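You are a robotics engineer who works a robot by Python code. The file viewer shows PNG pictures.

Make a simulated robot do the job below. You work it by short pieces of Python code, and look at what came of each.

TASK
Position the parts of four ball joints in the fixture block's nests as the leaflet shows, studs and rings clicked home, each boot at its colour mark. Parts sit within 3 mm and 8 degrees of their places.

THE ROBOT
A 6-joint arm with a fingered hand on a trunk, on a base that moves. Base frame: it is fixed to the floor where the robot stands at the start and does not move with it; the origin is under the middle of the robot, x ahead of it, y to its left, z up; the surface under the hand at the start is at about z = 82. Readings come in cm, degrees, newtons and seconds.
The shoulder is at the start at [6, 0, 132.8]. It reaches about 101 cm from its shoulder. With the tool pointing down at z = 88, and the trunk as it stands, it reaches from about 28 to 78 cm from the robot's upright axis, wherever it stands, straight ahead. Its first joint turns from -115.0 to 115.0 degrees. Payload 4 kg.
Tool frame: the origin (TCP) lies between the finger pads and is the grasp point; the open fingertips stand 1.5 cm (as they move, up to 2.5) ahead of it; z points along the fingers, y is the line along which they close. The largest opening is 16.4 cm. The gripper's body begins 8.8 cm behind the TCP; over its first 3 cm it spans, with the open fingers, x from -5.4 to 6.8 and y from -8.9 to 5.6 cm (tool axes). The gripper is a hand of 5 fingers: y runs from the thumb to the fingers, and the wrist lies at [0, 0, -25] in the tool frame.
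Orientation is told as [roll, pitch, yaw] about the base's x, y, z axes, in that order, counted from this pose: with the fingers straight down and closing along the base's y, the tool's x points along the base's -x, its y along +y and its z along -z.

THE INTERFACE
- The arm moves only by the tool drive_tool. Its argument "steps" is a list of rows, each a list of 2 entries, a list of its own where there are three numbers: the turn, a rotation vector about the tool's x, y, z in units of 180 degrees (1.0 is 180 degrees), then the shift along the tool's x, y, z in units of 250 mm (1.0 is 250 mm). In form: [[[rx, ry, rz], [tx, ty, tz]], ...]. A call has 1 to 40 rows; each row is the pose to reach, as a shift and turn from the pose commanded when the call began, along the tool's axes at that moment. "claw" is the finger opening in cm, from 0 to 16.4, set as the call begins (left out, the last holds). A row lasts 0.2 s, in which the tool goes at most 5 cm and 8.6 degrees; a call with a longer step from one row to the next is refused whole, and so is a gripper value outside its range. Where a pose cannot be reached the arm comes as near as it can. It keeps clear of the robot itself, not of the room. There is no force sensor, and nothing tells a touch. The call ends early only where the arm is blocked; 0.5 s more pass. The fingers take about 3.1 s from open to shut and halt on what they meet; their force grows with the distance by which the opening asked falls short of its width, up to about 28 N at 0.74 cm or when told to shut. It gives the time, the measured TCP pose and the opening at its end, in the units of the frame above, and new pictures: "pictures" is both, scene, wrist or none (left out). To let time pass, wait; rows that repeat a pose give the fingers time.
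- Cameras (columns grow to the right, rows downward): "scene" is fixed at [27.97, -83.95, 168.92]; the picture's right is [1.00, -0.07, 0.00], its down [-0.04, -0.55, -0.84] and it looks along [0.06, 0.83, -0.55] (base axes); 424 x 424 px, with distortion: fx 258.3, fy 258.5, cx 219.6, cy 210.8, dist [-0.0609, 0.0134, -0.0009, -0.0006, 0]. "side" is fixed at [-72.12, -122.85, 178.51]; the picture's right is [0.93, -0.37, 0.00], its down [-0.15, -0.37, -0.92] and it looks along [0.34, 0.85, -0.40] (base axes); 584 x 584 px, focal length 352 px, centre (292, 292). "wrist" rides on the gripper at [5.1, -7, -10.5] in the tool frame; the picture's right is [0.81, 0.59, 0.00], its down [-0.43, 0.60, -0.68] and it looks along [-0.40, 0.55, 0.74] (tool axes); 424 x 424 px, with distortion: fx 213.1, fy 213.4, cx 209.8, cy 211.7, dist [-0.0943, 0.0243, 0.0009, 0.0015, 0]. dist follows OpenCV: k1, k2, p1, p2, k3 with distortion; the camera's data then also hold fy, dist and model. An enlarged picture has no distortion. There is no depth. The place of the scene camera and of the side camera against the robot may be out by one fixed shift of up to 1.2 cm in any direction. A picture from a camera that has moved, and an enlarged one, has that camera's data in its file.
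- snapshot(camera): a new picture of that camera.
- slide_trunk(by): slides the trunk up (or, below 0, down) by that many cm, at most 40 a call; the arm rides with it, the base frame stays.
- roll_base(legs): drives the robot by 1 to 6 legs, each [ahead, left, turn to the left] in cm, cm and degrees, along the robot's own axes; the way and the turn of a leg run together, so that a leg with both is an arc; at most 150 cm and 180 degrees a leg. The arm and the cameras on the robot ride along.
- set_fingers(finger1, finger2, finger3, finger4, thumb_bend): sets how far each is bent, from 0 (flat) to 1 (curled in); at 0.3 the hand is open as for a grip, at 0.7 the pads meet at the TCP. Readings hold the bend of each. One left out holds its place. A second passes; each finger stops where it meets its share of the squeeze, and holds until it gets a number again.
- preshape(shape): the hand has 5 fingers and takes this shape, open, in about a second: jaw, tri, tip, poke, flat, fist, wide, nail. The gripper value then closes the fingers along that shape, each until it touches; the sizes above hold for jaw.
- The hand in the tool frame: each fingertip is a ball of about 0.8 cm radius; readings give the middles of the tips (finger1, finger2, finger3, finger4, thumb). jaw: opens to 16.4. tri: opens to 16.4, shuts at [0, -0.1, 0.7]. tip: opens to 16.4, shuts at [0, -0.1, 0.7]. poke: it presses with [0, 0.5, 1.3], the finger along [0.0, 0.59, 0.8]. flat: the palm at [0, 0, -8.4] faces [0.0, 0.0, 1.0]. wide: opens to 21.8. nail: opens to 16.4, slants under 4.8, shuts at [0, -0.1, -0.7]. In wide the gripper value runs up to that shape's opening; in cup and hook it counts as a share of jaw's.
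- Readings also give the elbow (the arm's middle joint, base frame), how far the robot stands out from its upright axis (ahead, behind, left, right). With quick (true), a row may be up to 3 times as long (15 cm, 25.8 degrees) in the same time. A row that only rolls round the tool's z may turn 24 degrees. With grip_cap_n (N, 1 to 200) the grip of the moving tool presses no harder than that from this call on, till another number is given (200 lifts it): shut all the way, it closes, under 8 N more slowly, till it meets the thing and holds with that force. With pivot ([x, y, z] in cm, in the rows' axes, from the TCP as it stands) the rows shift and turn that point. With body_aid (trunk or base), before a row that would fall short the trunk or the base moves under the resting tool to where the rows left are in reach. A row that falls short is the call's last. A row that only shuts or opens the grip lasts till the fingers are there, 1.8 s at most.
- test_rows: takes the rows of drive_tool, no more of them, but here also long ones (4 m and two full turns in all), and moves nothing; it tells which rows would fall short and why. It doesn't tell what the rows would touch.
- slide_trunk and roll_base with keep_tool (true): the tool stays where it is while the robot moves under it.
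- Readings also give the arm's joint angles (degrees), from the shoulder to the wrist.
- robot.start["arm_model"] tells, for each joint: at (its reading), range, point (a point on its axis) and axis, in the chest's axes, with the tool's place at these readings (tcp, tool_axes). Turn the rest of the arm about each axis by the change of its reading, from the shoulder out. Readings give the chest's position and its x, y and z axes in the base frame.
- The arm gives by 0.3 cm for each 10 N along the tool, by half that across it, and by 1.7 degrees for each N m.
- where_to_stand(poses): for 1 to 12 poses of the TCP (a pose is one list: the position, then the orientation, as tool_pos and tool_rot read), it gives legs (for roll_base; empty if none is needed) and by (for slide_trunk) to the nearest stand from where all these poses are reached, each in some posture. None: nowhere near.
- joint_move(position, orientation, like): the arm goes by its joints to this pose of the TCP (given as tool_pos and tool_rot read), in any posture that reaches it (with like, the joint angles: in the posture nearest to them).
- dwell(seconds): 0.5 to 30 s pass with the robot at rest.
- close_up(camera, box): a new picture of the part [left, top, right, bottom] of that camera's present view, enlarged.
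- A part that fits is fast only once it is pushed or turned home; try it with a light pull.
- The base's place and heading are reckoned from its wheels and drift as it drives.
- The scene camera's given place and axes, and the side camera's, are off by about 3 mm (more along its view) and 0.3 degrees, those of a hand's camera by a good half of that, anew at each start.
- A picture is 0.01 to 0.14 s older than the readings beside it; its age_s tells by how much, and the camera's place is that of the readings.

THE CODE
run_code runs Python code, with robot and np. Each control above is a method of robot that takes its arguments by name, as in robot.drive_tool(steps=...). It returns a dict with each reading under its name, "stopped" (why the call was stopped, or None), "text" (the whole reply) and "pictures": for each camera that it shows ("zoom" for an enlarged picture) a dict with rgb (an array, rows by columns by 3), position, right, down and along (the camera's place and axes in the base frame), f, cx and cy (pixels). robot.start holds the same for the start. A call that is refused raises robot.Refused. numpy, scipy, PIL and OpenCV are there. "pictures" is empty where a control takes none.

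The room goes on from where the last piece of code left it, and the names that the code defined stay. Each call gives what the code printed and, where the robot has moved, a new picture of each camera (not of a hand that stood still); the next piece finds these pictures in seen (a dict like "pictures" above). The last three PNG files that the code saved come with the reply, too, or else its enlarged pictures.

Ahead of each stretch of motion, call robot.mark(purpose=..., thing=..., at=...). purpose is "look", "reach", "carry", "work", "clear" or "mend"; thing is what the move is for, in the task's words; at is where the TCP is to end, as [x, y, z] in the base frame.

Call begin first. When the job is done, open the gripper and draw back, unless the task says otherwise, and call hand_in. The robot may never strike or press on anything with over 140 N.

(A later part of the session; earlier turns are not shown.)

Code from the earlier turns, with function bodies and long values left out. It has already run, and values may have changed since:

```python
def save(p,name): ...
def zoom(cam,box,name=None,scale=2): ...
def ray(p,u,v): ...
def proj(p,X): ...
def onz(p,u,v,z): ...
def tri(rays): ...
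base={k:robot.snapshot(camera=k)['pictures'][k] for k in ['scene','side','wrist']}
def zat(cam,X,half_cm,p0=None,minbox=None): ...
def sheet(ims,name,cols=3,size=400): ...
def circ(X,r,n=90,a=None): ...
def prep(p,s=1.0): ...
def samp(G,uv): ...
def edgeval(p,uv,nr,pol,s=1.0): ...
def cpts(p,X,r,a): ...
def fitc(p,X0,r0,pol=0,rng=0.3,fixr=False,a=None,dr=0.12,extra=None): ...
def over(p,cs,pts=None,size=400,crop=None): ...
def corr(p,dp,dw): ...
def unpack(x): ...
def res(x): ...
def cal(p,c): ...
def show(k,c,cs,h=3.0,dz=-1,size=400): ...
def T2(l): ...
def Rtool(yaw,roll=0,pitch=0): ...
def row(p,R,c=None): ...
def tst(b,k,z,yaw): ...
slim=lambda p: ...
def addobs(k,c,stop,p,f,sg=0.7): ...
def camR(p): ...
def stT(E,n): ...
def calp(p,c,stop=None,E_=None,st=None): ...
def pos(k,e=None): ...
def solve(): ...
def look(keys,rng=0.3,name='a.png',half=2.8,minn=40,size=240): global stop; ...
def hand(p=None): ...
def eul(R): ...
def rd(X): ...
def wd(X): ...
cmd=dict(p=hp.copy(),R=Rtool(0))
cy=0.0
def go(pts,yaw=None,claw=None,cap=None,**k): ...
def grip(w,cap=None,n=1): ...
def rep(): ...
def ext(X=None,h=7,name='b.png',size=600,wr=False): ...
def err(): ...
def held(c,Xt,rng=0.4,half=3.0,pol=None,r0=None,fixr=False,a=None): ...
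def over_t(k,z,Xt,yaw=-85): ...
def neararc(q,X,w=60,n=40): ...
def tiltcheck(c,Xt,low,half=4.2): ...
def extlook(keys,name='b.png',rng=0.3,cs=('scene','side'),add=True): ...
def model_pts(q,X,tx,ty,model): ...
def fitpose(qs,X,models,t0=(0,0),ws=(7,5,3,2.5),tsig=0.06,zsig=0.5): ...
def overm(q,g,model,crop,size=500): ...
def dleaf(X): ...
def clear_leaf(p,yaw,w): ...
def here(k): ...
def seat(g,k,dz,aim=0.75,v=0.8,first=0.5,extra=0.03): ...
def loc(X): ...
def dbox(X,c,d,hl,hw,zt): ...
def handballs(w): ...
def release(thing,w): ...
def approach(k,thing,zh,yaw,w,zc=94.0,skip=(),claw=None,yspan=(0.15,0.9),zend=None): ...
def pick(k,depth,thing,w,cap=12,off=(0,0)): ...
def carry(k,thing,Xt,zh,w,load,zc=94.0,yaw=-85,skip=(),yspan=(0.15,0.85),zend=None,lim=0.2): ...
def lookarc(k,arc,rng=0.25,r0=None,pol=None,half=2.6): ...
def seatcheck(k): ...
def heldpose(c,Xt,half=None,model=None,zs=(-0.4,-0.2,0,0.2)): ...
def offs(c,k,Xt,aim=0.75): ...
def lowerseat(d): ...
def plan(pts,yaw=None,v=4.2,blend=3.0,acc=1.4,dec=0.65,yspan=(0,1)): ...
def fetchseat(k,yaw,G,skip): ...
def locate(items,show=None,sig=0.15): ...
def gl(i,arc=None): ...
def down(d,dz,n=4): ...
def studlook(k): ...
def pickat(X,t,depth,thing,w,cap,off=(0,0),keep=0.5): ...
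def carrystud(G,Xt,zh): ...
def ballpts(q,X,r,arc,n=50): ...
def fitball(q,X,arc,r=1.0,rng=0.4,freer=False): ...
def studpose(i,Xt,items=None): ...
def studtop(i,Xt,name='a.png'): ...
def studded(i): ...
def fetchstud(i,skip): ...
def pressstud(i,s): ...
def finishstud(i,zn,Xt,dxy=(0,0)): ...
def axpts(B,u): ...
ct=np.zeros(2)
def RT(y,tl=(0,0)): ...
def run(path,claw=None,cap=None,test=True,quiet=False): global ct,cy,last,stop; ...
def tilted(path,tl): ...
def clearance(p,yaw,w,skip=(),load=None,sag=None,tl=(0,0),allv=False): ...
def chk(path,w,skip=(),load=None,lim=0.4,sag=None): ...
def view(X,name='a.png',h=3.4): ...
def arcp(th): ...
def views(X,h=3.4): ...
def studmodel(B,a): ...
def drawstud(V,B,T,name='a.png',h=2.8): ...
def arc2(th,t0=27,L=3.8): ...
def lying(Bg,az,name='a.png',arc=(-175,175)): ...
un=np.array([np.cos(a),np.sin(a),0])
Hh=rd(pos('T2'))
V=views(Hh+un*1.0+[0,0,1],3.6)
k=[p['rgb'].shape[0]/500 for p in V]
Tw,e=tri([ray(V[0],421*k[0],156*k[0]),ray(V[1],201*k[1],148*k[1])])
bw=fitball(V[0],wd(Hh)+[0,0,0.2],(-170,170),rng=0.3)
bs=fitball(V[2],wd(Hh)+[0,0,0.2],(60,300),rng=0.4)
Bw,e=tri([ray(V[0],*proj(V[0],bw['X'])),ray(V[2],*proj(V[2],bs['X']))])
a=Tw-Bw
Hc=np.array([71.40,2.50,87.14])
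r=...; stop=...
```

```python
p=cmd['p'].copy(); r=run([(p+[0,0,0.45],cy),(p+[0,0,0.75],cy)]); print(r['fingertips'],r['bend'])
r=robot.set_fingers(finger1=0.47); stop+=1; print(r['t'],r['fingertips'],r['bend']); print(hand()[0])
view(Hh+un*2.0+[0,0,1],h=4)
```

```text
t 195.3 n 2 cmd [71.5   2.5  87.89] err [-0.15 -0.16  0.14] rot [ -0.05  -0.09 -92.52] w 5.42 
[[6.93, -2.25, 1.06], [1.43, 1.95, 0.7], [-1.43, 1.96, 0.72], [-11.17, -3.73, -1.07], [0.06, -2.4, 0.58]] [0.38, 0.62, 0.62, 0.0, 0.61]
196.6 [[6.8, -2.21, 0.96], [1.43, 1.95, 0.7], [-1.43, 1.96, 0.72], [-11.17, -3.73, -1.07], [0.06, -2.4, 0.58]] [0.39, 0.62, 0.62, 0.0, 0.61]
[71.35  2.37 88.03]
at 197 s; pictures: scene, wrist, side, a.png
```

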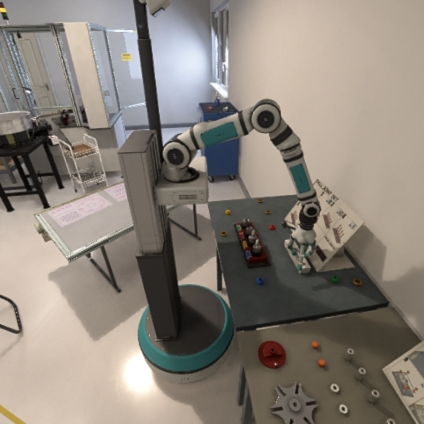

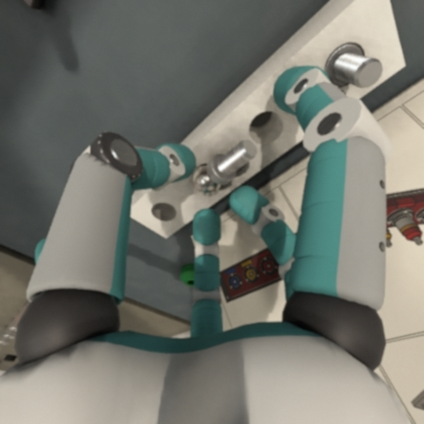

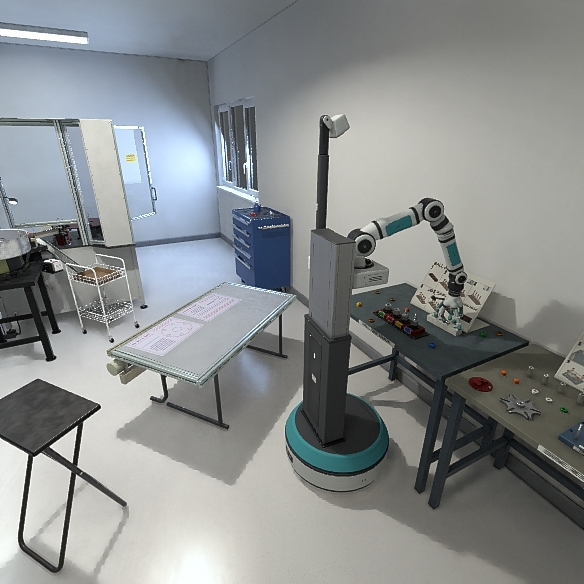

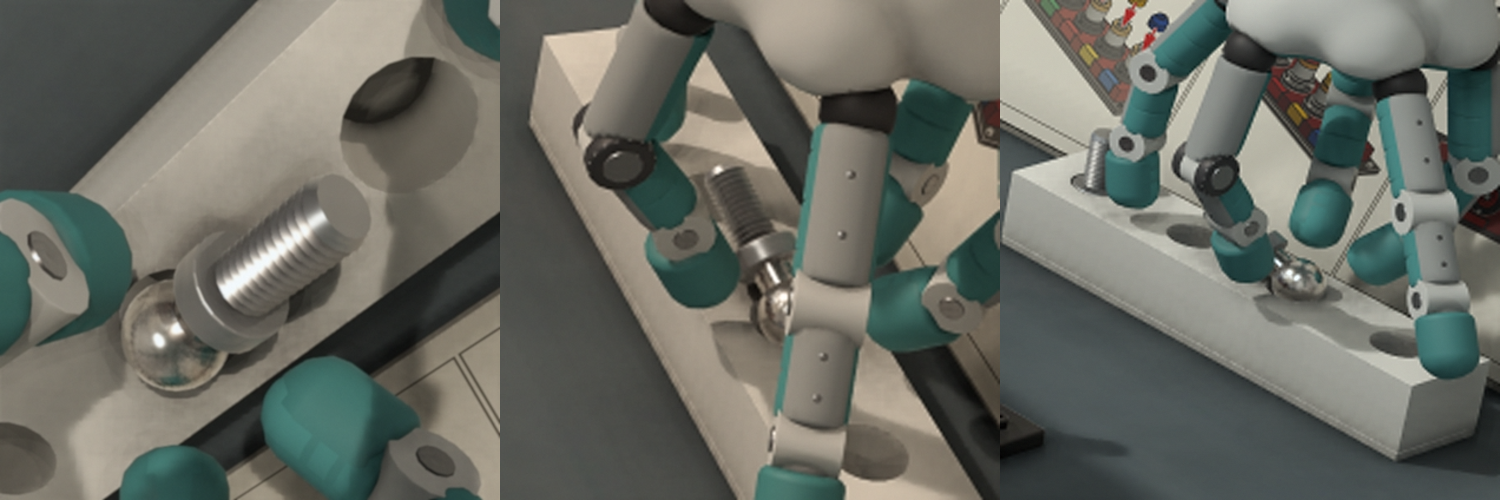

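```python
p=cmd['p'].copy(); r=run([(p+[0.03,0.08,-0.3],cy)],cap=200); print(r['fingertips'],r['bend'])
r=robot.set_fingers(finger1=0.47); stop+=1; print(r['t'],r['fingertips'],r['bend']); print(hand()[0])
view(Hh+un*2.0+[0,0,1],h=4)
```

```text
t 197.3 n 1 cmd [71.53  2.58 87.59] err [-0.21 -0.07 -0.02] rot [ -0.13  -0.04 -92.51] w 4.28 
[[5.79, -1.91, 0.84], [1.43, 1.95, 0.7], [-1.43, 1.96, 0.72], [-11.17, -3.73, -1.07], [0.06, -2.4, 0.58]] [0.44, 0.62, 0.62, 0.0, 0.61]
198.2 [[5.24, -1.63, 0.6], [1.43, 1.95, 0.7], [-1.43, 1.96, 0.72], [-11.17, -3.73, -1.07], [0.06, -2.4, 0.58]] [0.47, 0.62, 0.62, 0.0, 0.61]
[71.32  2.51 87.58]
at 198 s; pictures: scene, wrist, side, a.png
```

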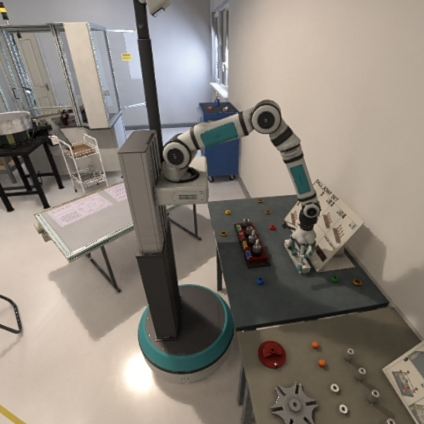

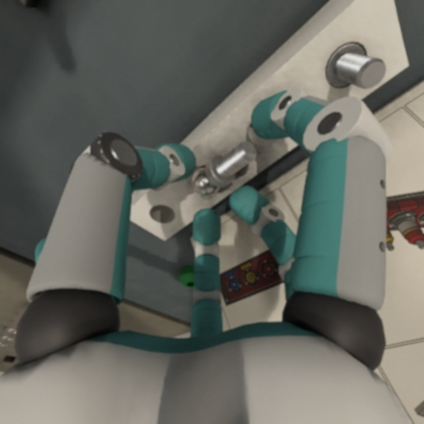

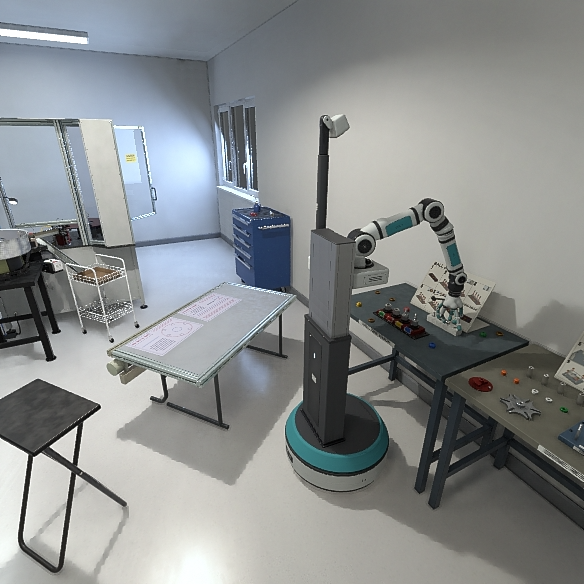

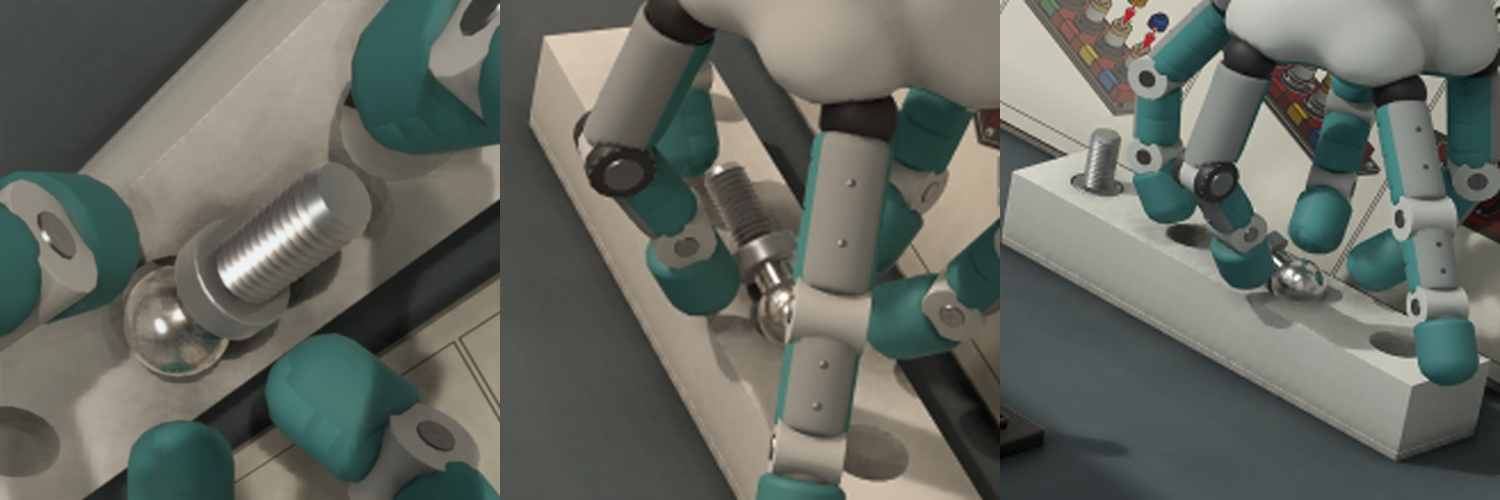

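```python
p=cmd['p'].copy(); r=run([(p+[0.06,0.0,-0.3],cy),(p+[0.08,0.0,-0.48],cy)])
r=robot.set_fingers(finger1=0.56); stop+=1; print(r['t'],r['fingertips'],r['bend']); print(hand()[0])
view(Hh+un*1.3+[0,0,1],h=3.6)
```

```text
t 198.9 n 2 cmd [71.61  2.58 87.11] err [-0.16 -0.14  0.08] rot [ -0.14  -0.07 -92.5 ] w 3.76 
200.0 [[3.15, -1.19, 0.63], [1.43, 1.95, 0.7], [-1.43, 1.96, 0.72], [-11.17, -3.73, -1.07], [0.06, -2.4, 0.58]] [0.57, 0.62, 0.62, 0.0, 0.61]
[71.43  2.43 87.18]
at 200 s; pictures: scene, wrist, side, a.png
```

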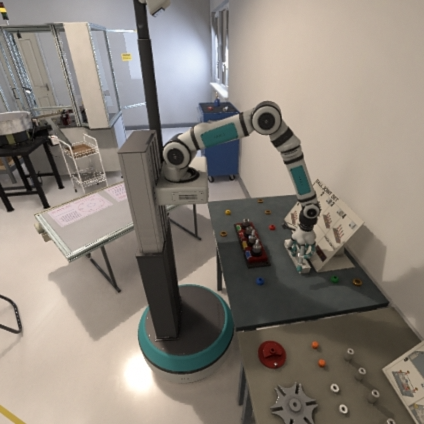

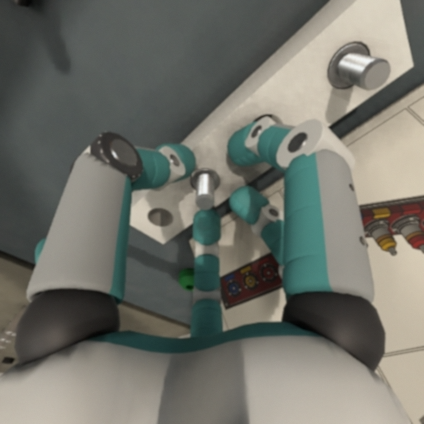

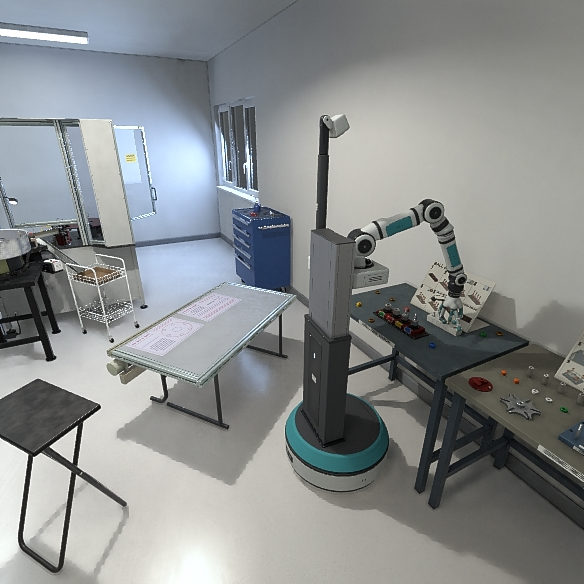

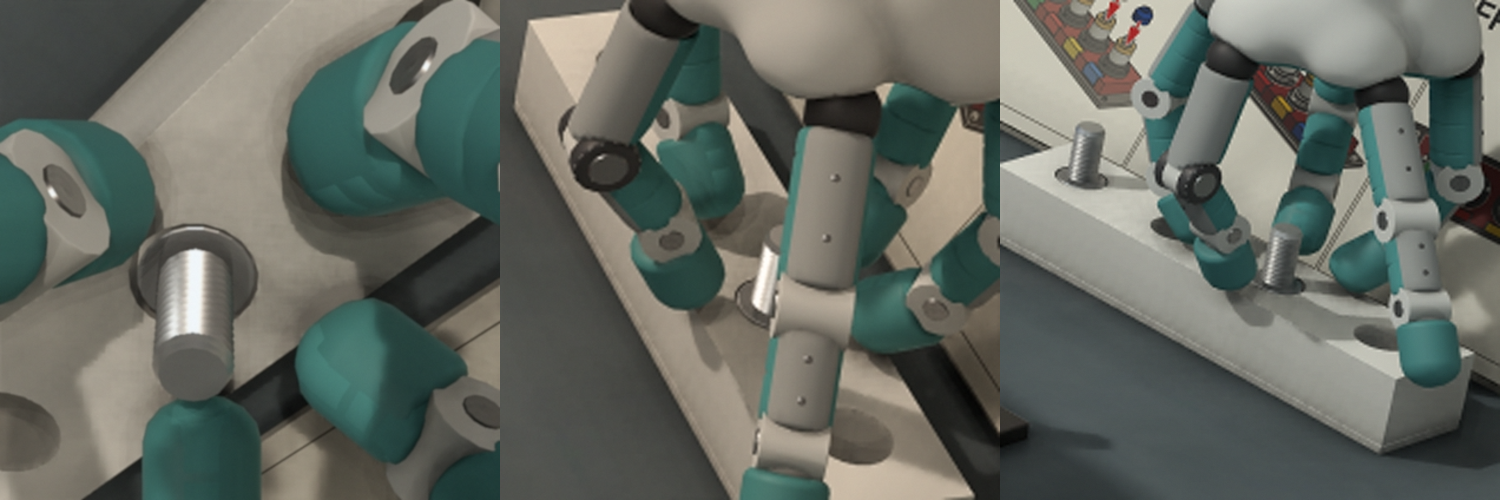

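```python
p0=robot.snapshot(camera='wrist')['pictures']['wrist']; q0=calp(p0,'wrist',None,st=0); X=rd(pos('T2')); q=calp(zat('wrist',X-[0,0,1],2.2,q0),'wrist',None,st=0)
f=fitc(q,X,0.495,0,rng=0.35,dr=0.02); t=locate([tl_ for tl_ in [(pos('T4'),0.495,None,0),(pos('T2'),0.495,None,0)]]); hp,hR=hand(); print(f['X'],f['r'],X+t,hp)
tg=cmd['p']+(X+t-hp)*[1,1,0]+[0,0,0.33]
robot.mark(purpose='reach',thing='stud',at=tg.tolist())
run([(tg,cy)])
r=robot.set_fingers(finger1=0.61,finger4=0.61); stop+=1; print(r['t'],r['fingertips'],r['bend'])
while r['bend'][3]<0.58 and r['t']<206:
    r=robot.dwell(seconds=0.6); stop+=1; print(r['t'],r['bend'])
view(X-[0,0,1],h=3.6)
```

```text
locate [-0.05 -0.11 -0.15] [(79, 1.14), (84, 2.69)]
[71.25  2.48 88.07] 0.4886466379185034 [71.31  2.39 87.92] [71.43  2.43 87.18]
t 200.7 n 1 cmd [71.5   2.54 87.44] err [-0.23 -0.12  0.1 ] rot [ -0.08  -0.07 -92.61] w 2.21 
202.0 [[2.61, -0.84, 0.69], [1.43, 1.95, 0.7], [-1.43, 1.96, 0.72], [-6.67, -2.21, 1.23], [0.01, -2.51, 0.5]] [0.61, 0.62, 0.62, 0.39, 0.61]
202.6 [0.61, 0.62, 0.62, 0.54, 0.61]
203.2 [0.61, 0.62, 0.62, 0.61, 0.61]
at 203 s; pictures: scene, wrist, side, a.png
```

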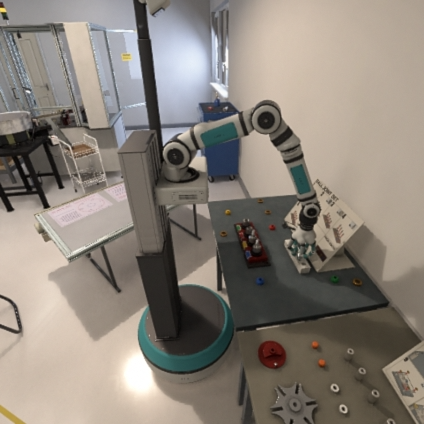

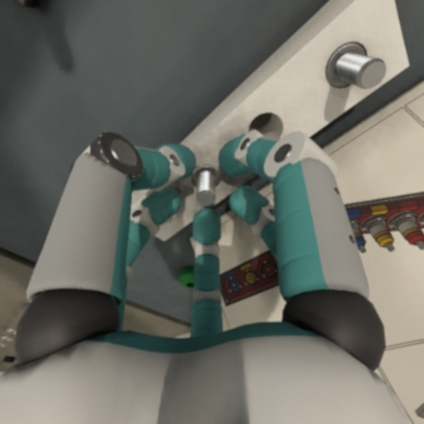

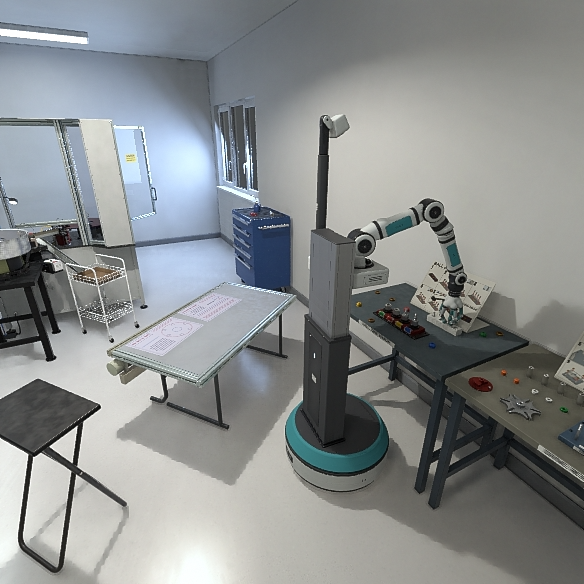

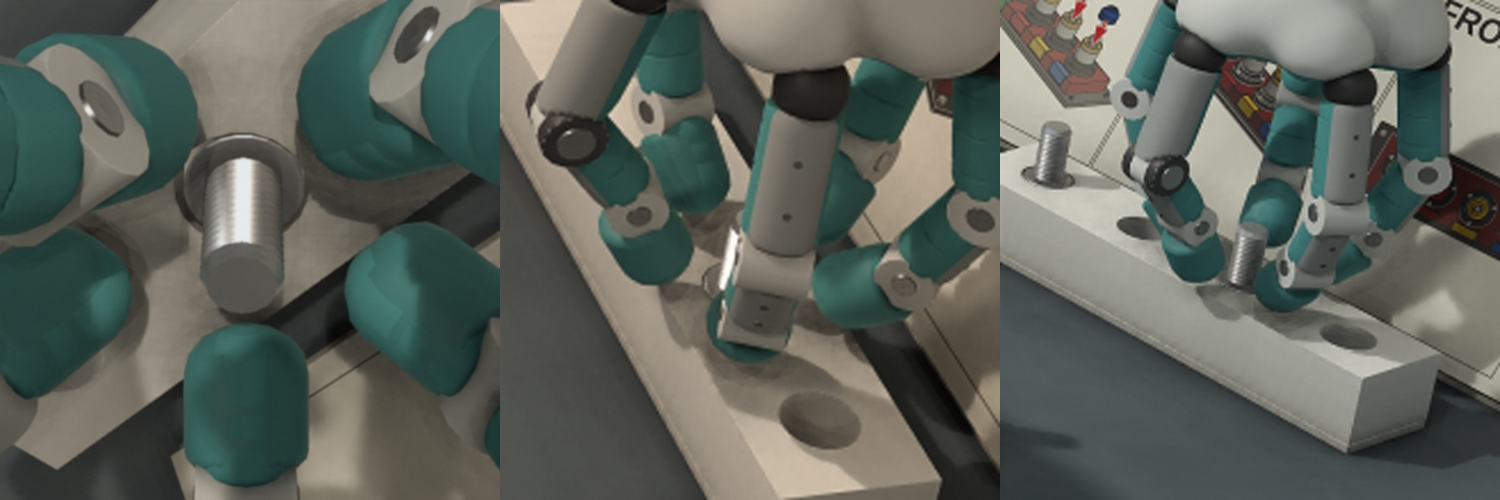

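```python
r=robot.set_fingers(finger1=0.71,finger2=0.71,finger3=0.71,finger4=0.71,thumb_bend=0.71); stop+=1; last=r; print(r['t'],r['width'],r['fingertips'],r['bend'])
print([round(float(np.hypot(*f[:2])),2) for f in r['fingertips']])
view(X-[0,0,1],h=3.0)
```

```text
204.5 0.0 [[1.2, -0.32, 0.8], [0.81, 1.1, 1.03], [-0.73, 1.05, 0.91], [-1.1, -0.27, 0.74], [-0.03, -0.71, 0.72]] [0.67, 0.66, 0.66, 0.67, 0.7]
[1.24, 1.37, 1.28, 1.13, 0.71]
at 204 s; pictures: scene, wrist, side, a.png
```

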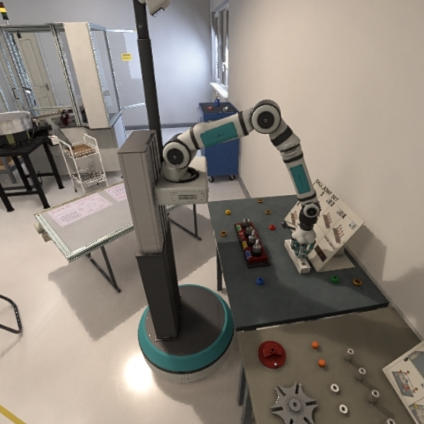

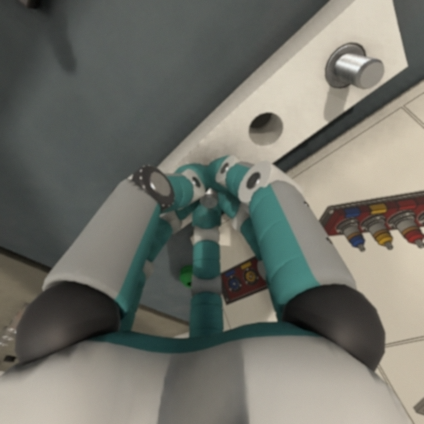

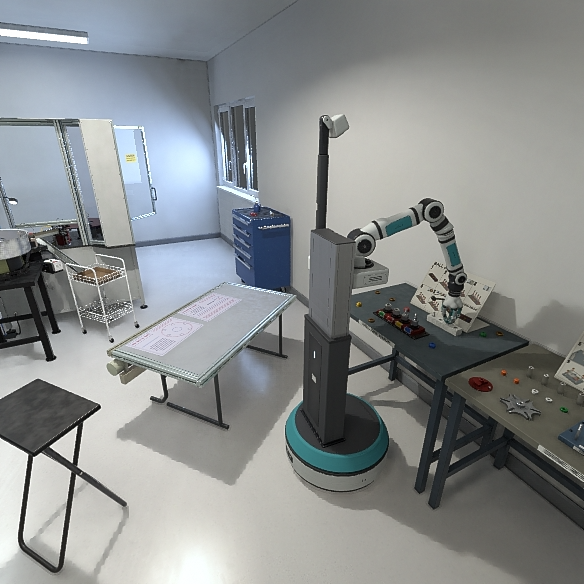

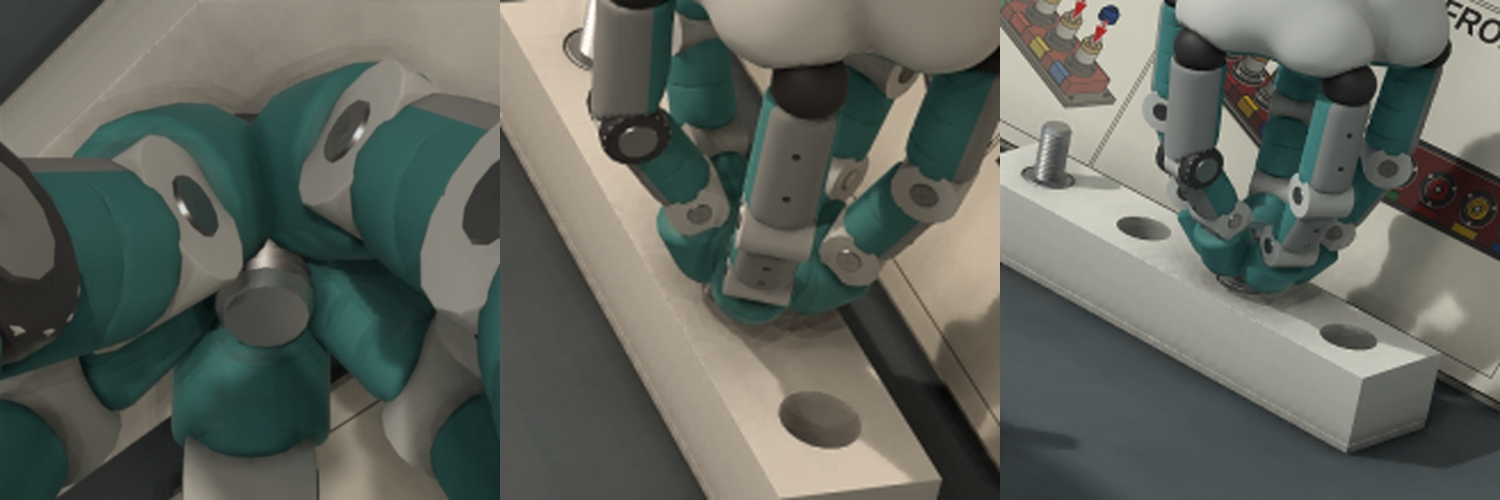

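```python
robot.mark(purpose='carry',thing='stud',at=[50.7,20.7,93.0])
p=cmd['p'].copy(); r=run([(p+[0,0,z],cy) for z in (0.3,0.8,1.3,1.6)]); print(r['fingertips'])
view(X+[0,0,0.3],h=3.0)
```

```text
t 205.6 n 4 cmd [71.5   2.54 89.04] err [ 0.08  0.01 -0.03] rot [  0.03  -0.05 -92.59] w 0.0 
[[1.17, -0.15, 0.79], [0.81, 1.1, 1.03], [-0.73, 1.05, 0.91], [-1.11, -0.19, 0.8], [-0.02, -0.78, 0.69]]
at 206 s; pictures: scene, wrist, side, a.png
```

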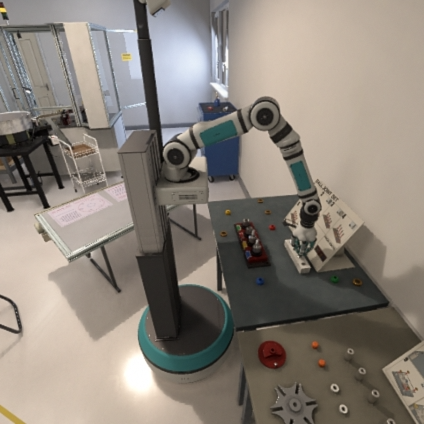

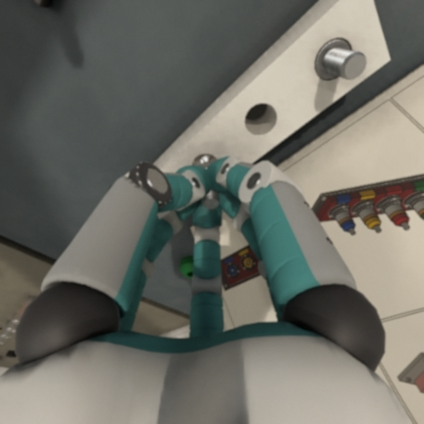

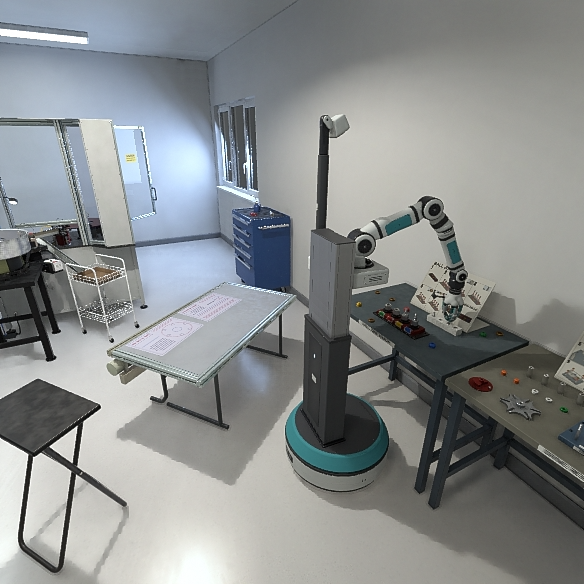

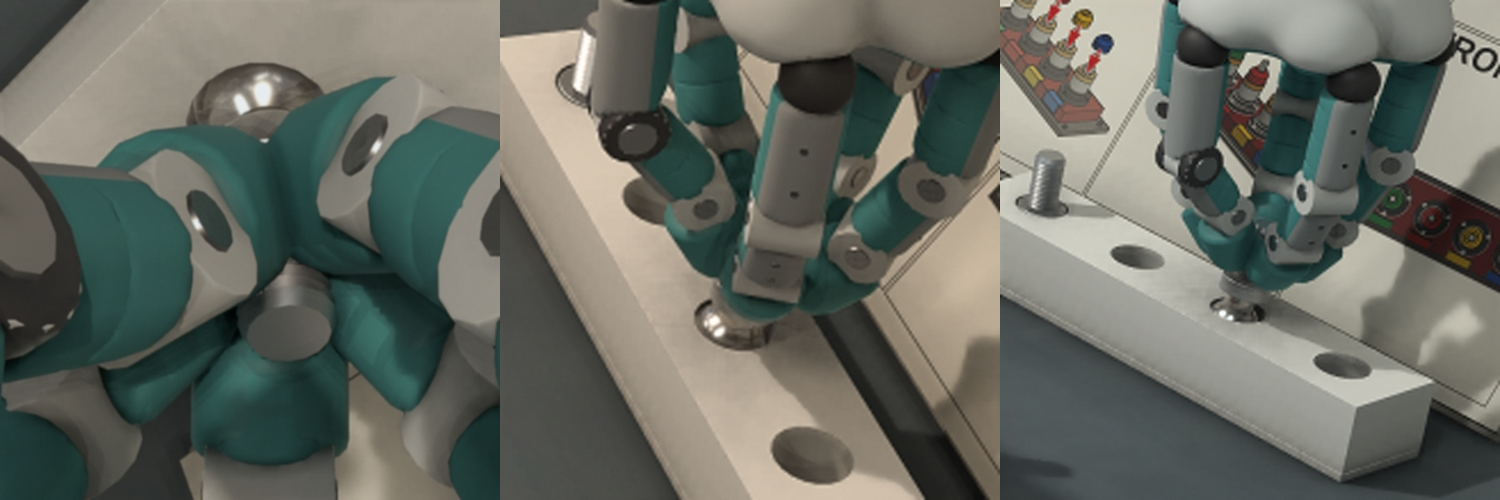

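```python
t_=rd(pos('G3')); t_[2]=95.7; t_[0]+=0.1; p=cmd['p'].copy()
path=plan([[p[0],p[1],96.0],[t_[0],t_[1],97.7],t_],-85,v=3.4,acc=0.8,blend=4)
chk(path,1.0,['G3','rack'],(1.0,5.3),0.2); r=run(path); print(r['fingertips'])
view(cmd['p']-[0,0,2.5],h=4.0)
```

```text
least clearance (0.27, 'T4') at 0 of 15
t 209.1 n 15 cmd [50.77 20.69 95.7 ] err [-0.25 -0.03  0.21] rot [  0.01   0.08 -85.09] w 0.0 
[[1.1, -0.2, 0.82], [0.76, 1.15, 0.96], [-0.8, 1.28, 1.01], [-1.11, -0.19, 0.8], [-0.05, -0.74, 0.57]]
at 209 s; pictures: scene, wrist, side, a.png
```

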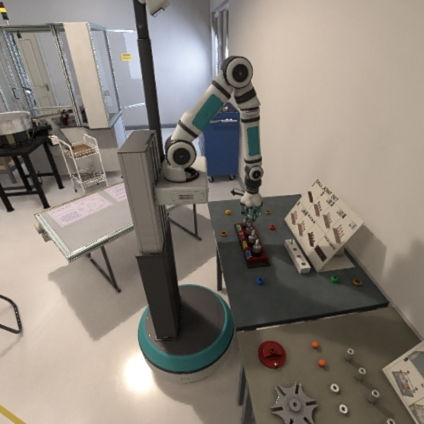

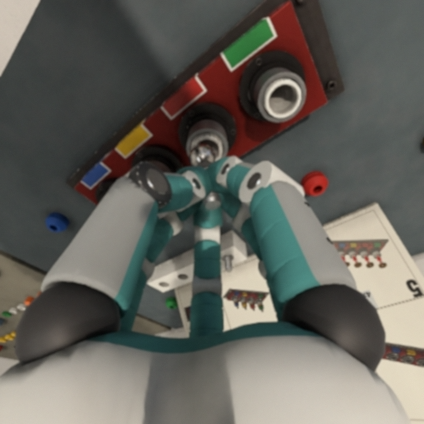

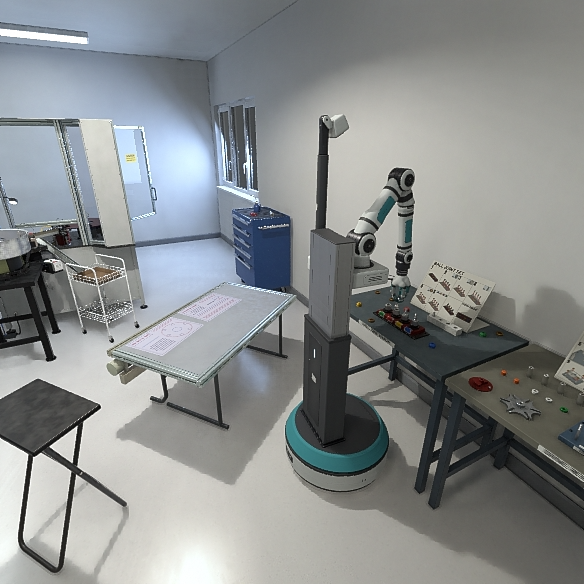

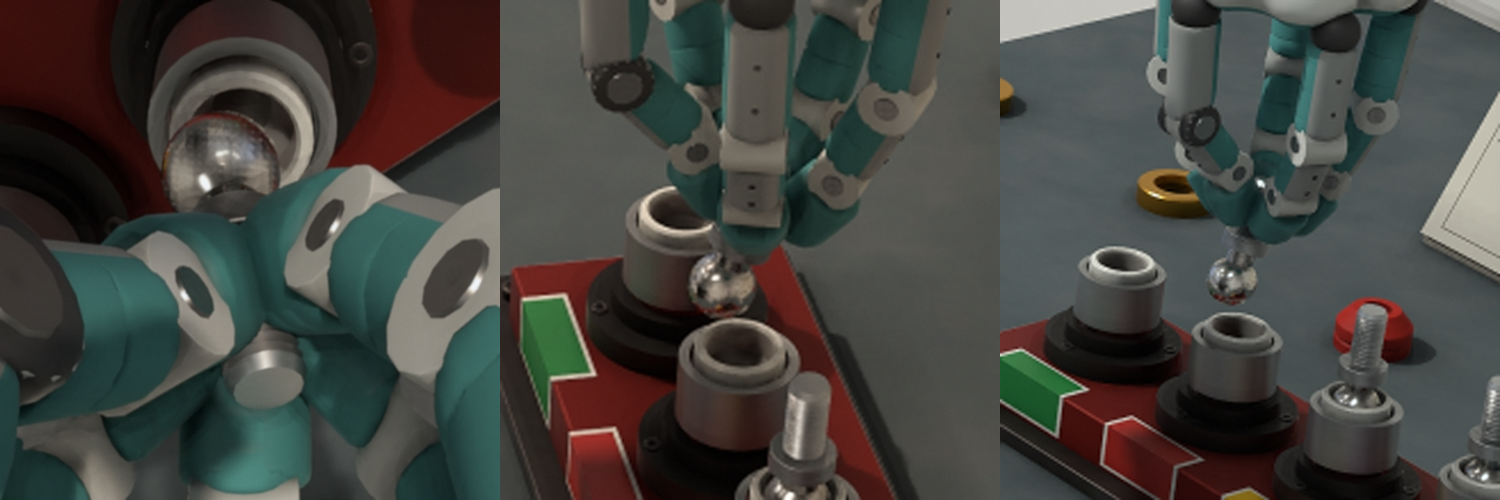

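```python
def studpose3(i,Xt,Bt,items=None):
    t=locate(items or [gl(i,(-100,100))]+[gl(j) for j in (i+1,) if j<5])
    p0=robot.snapshot(camera='wrist')['pictures']['wrist']; hp,hR=hand(p0); q0=calp(p0,'wrist',None,st=0); X=hp+hR@Xt; B=hp+hR@Bt
    q=calp(zat('wrist',(X+B)/2,2.9,q0),'wrist',None,st=0); bw=fitball(q,B,(-75,75),rng=0.5); rays=[ray(q,*proj(q,bw['X']))]; ims=[]
    for c in ('side','scene'):
        qs=calp(zat(c,wd(B-t),2.5,calp(base[c],c)),c); bs=fitball(qs,wd(bw['X']-t),(-125,125),rng=0.6); o,d=ray(qs,*proj(qs,bs['X'])); print(c,bs['n'])
        if bs['n']>22: rays.append((rd(o)+t,d))
        ims.append(over(qs,[],bs['pts'],500,(wd(B-t)+[0,0,1],4)))
    Bc,e=tri(rays); top=fitc(q,X,0.49,0,rng=0.45,dr=0.03); o,d=ray(q,*proj(q,top['X']))
    b=d@(Bc-o); k=b-np.sqrt(b*b-((Bc-o)@(Bc-o)-4.38**2)); Tp=o+k*d; ax=(Tp-Bc)/4.38
    T=rd(pos('G%d'%i))+t
    print('ball',Bc,e,bw['n'],'top',Tp,top['n'],'lean deg',np.degrees(ax[:2]),'seat',T,'true err',err()-t,'tool',hR.T@(Tp-hp),hR.T@(Bc-hp))
    sheet([over(q,[(top['X'],top['r'])],bw['pts'],500,((X+B)/2,2.9))]+ims,'a.png',3,500)
    return dict(top=Tp,ball=Bc,T=T,t=t,tool=hR.T@(Tp-hp),btool=hR.T@(Bc-hp),ax=ax,hp=hp,hR=hR)
s=studpose3(3,np.array([0.1,0.5,-0.5]),np.array([-0.1,-0.4,3.8]))
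```

```text
locate [-0.09 -0.08 -0.08] [(56, 1.49), (101, 0.63)]
side 32
scene 31
ball [49.94 20.6  91.87] [0.01, 0.01, 0.01] 30 top [51.05 20.77 96.1 ] 43 lean deg [14.6   2.16] seat [50.58 20.61 89.16] true err [-0.16  0.05  0.29] tool [ 0.06  0.54 -0.19] [-0.01 -0.58  4.05]
at 209 s; pictures: a.png
```

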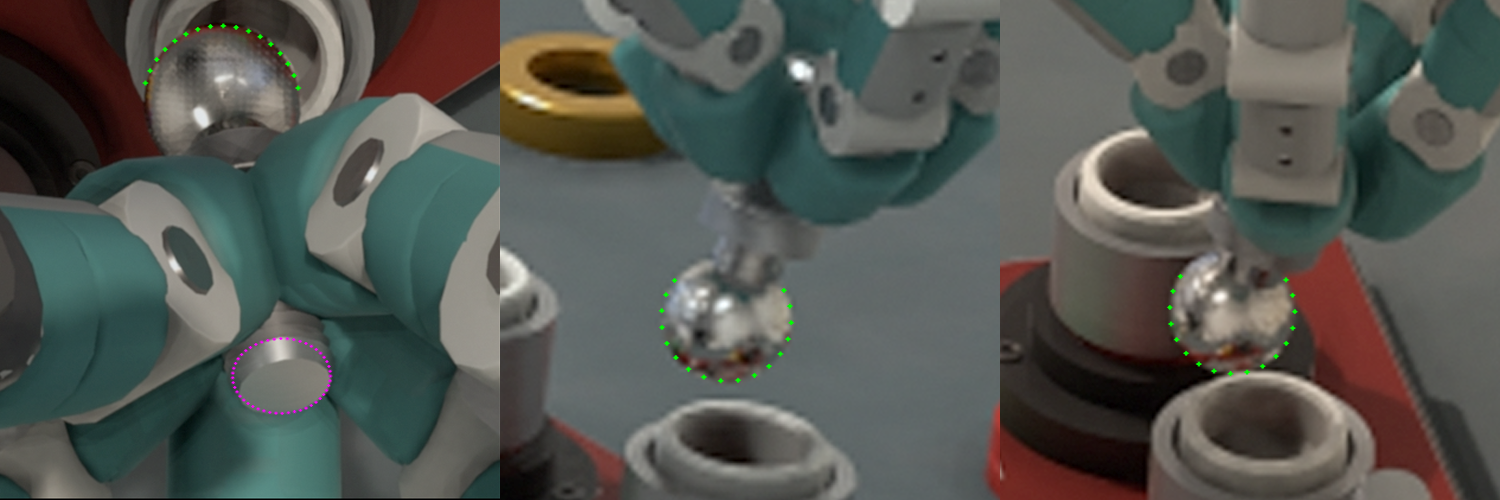

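```python
tln=np.array([14.5,-0.8]); Rn=RT(-85,tln); axt=s['hR'].T@s['ax']; print('lean after',np.degrees((Rn@axt)[:2]))
Bgoal=s['T']-s['t']+[0,0,1.65]   # ball just over the lip
tg=Bgoal-Rn@s['btool']-np.array([-0.12,0.02,0.2]); p=cmd['p'].copy(); print(tg)
B0=p+cmd['R']@s['btool']; B1=tg+Rn@s['btool']
path=[(B0+(B1-B0)*a-RT(-85,tln*a)@s['btool'],-85,tln*a) for a in (0.12,0.35,0.6,0.82,0.95,1)]
print(robot.test_rows(steps=[row(q,RT(y,t)) for q,y,t in path]+[row(tg-[0,0,2.6],Rn)])['text'][:400])
print(clearance(tg-[0,0,1.7],-85,1.2,tl=tln,allv=True))
```

```text
lean after [0.25 1.81]
[50.33 20.7  94.75]
every row is in reach
fingertips at the last pose, as now bent (base frame): [[50.0, 21.7, 91.4], [51.4, 21.6, 91.5], [51.6, 20.0, 91.6], [50.2, 19.5, 91.4], [49.6, 20.6, 91.6]]
[(1.48, 'G3'), (3.34, 'G1'), (3.42, 'G2')]
at 209 s; pictures: scene, wrist, side
```

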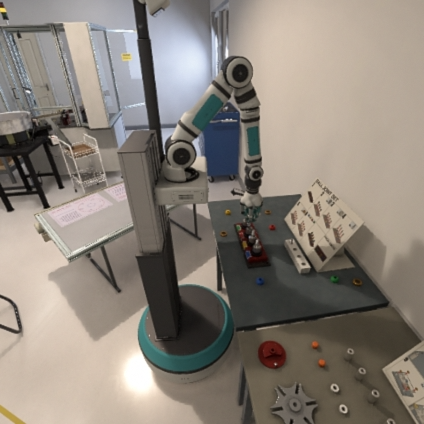

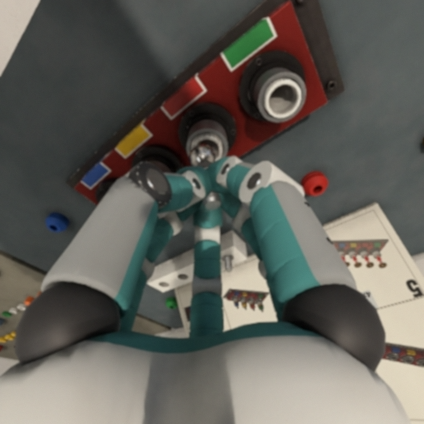

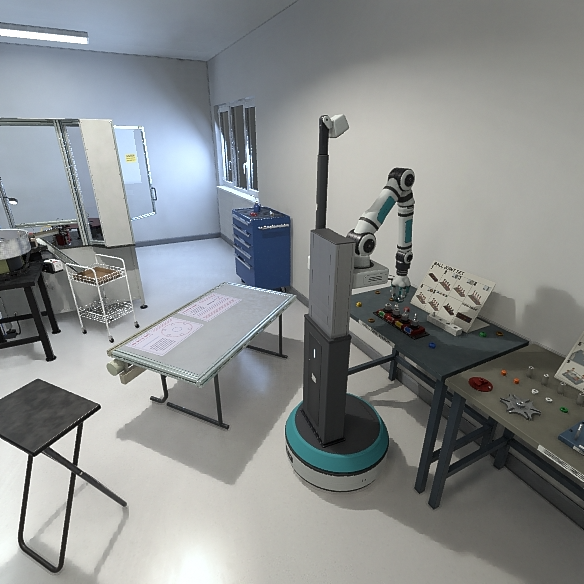

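```python
tln=np.array([14.7,1.05]); Rn=RT(-85,tln); print('lean after',np.degrees((Rn@axt)[:2]))
tg=Bgoal-Rn@s['btool']-np.array([-0.12,0.02,0.2]); B1=tg+Rn@s['btool']
path=[(B0+(B1-B0)*a-RT(-85,tln*a)@s['btool'],-85,tln*a) for a in (0.1,0.28,0.5,0.72,0.88,0.97,1)]
r=run(path); print(r['joint angles'],r['fingertips'])
s=studpose3(3,s['tool'],s['btool'],[gl(3,(-100,100)),gl(4)])
```

```text
lean after [ 0.21 -0.05]
Traceback (most recent call last):
  File "code97", line 5, in <module>
    r=run(path); print(r['joint angles'],r['fingertips'])
  File "code67", line 10, in run
    if not t.startswith('every row'): raise Exception(t)
                                      ^^^^^^^^^^^^^^^^^^
Exception: would fall short: row 7 (row 7: joint 3 at its end (1 is at the shoulder); short by 0.3 cm and 3.0 degrees; the last pose is in reach with the trunk moved by 5.0 cm; with body_aid the robot looks for a place from which the rows are in reach)
fingertips at the last pose, as now bent (base frame): [[50.0, 21.6, 94.0], [51.4, 21.4, 94.2], [51.6, 19.9, 94.1], [50.2, 19.4, 94.0], [49.6, 20.5, 94.2]]
at 209 s; pictures: scene, wrist, side
```

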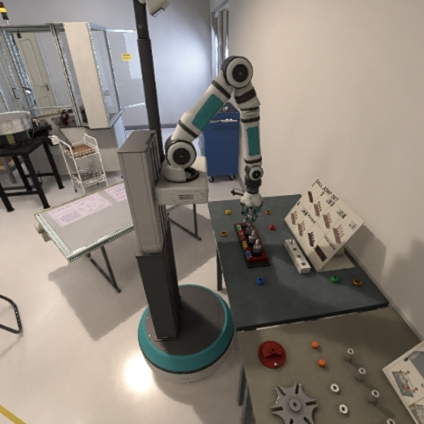

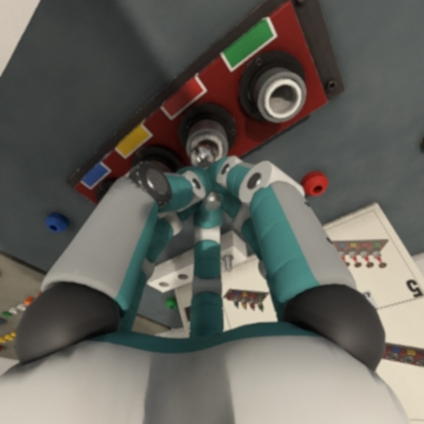

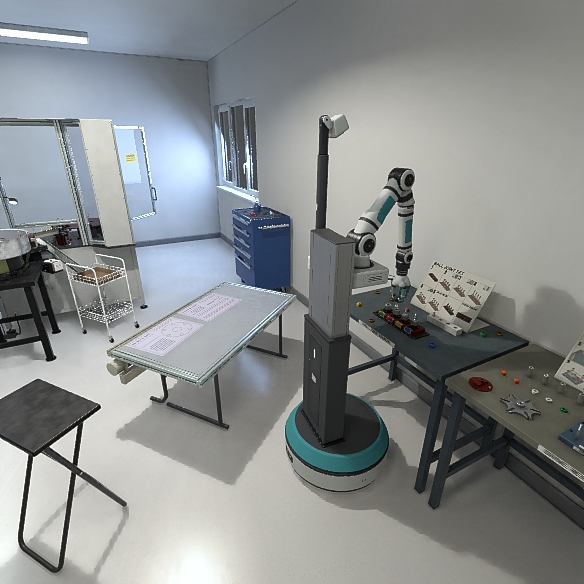

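```python
tl1=tln*0.7; Rn=RT(-85,tl1)
tg=Bgoal-Rn@s['btool']-np.array([-0.12,0.02,0.2]); B1=tg+Rn@s['btool']
path=[(B0+(B1-B0)*a-RT(-85,tl1*a)@s['btool'],-85,tl1*a) for a in (0.12,0.35,0.62,0.85,0.97,1)]
r=run(path); print(r['joint angles'],r['fingertips'])
s=studpose3(3,s['tool'],s['btool'],[gl(3,(-100,100)),gl(4)])
```

```text
t 210.5 n 6 cmd [50.64 20.62 94.77] err [-0.14  0.04  0.22] rot [  9.97   0.41 -85.18] w 0.0 
[-9.2, 33.9, 0.0, 145.6, 0.8, -9.4, 3.6] [[1.1, -0.2, 0.82], [0.76, 1.15, 0.96], [-0.8, 1.28, 1.01], [-1.11, -0.19, 0.8], [-0.05, -0.74, 0.57]]
locate [-0.02 -0.04  0.04] [(49, 1.67), (101, 0.68)]
side 26
scene 23
ball [50.65 20.69 90.96] [0.12, 0.13, 0.01] 33 top [51.15 20.81 95.31] 47 lean deg [6.46 1.46] seat [50.65 20.65 89.28] true err [-0.12  0.08  0.17] tool [ 0.09  0.7  -0.2 ] [-0.01 -0.55  4.  ]
at 211 s; pictures: scene, wrist, side, a.png
```

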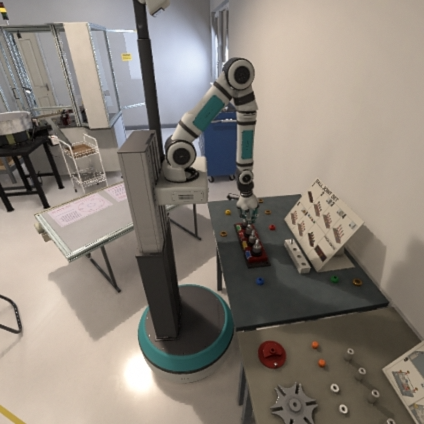

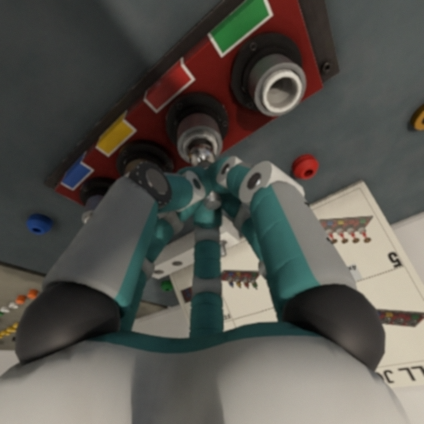

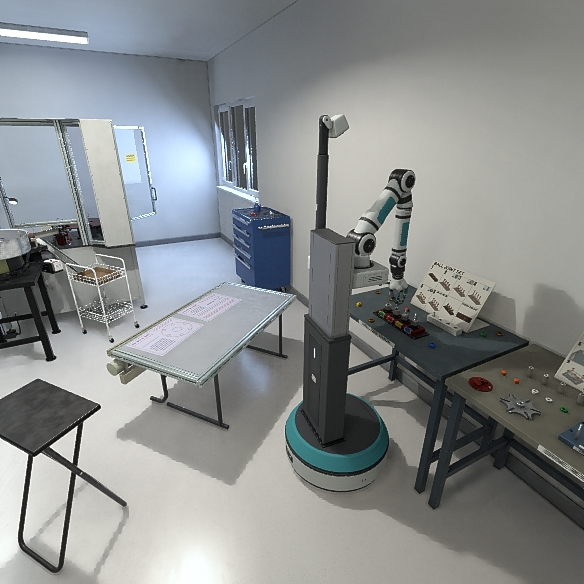

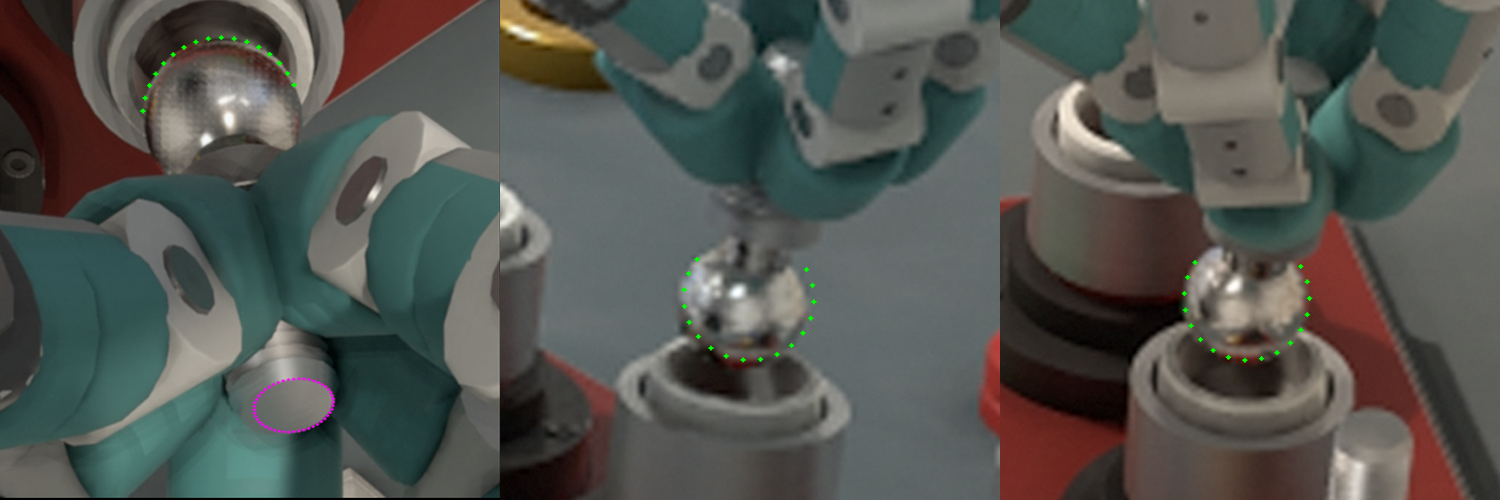

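```python
p=cmd['p'].copy(); Bc0=p+cmd['R']@s['btool']; home=s['T'][2]-0.02-s['ball'][2]; d=np.r_[s['T'][:2]-s['ball'][:2],0]*0.5; print(home,d)
t0=ct.copy(); t1=np.array([13.3,1.7])
path=[]
for z,a in [(-0.3,0.15),(-0.7,0.4),(-1.05,0.65),(home+0.35,0.85),(home+0.05,1),(home-0.25,1),(home-0.55,1),(home-0.8,1),(home-0.95,1)]:
    tt=t0+(t1-t0)*a; path.append((Bc0+d+[0,0,z]-RT(-85,tt)@s['btool'],-85,tt))
robot.mark(purpose='work',thing='stud',at=(path[4][0]).tolist())
r=run(path); print(r['joint angles'],r['fingertips'])
t=locate([gl(3,(-60,60)),gl(4)]); print('true err',err()-t)
view(rd(pos('G3'))+[0,0,1.5],h=3.0)
```

```text
-1.6957981341938932 [-0.   -0.02  0.  ]
t 212.6 n 9 cmd [50.44 20.51 92.11] err [-0.3   0.03  0.85] rot [ 13.57   1.53 -84.96] w 0.0 
[-8.3, 38.9, 0.0, 146.3, -2.6, -18.9, 6.0] [[1.05, 0.01, 0.67], [1.0, 1.3, 1.09], [-0.87, 1.29, 1.11], [-1.02, 0.03, 0.72], [-0.06, -0.19, 0.22]]
locate [-0.12 -0.05  0.  ] [(27, 1.96), (102, 0.37)]
true err [-0.18  0.07  0.85]
at 213 s; pictures: scene, wrist, side, a.png
```

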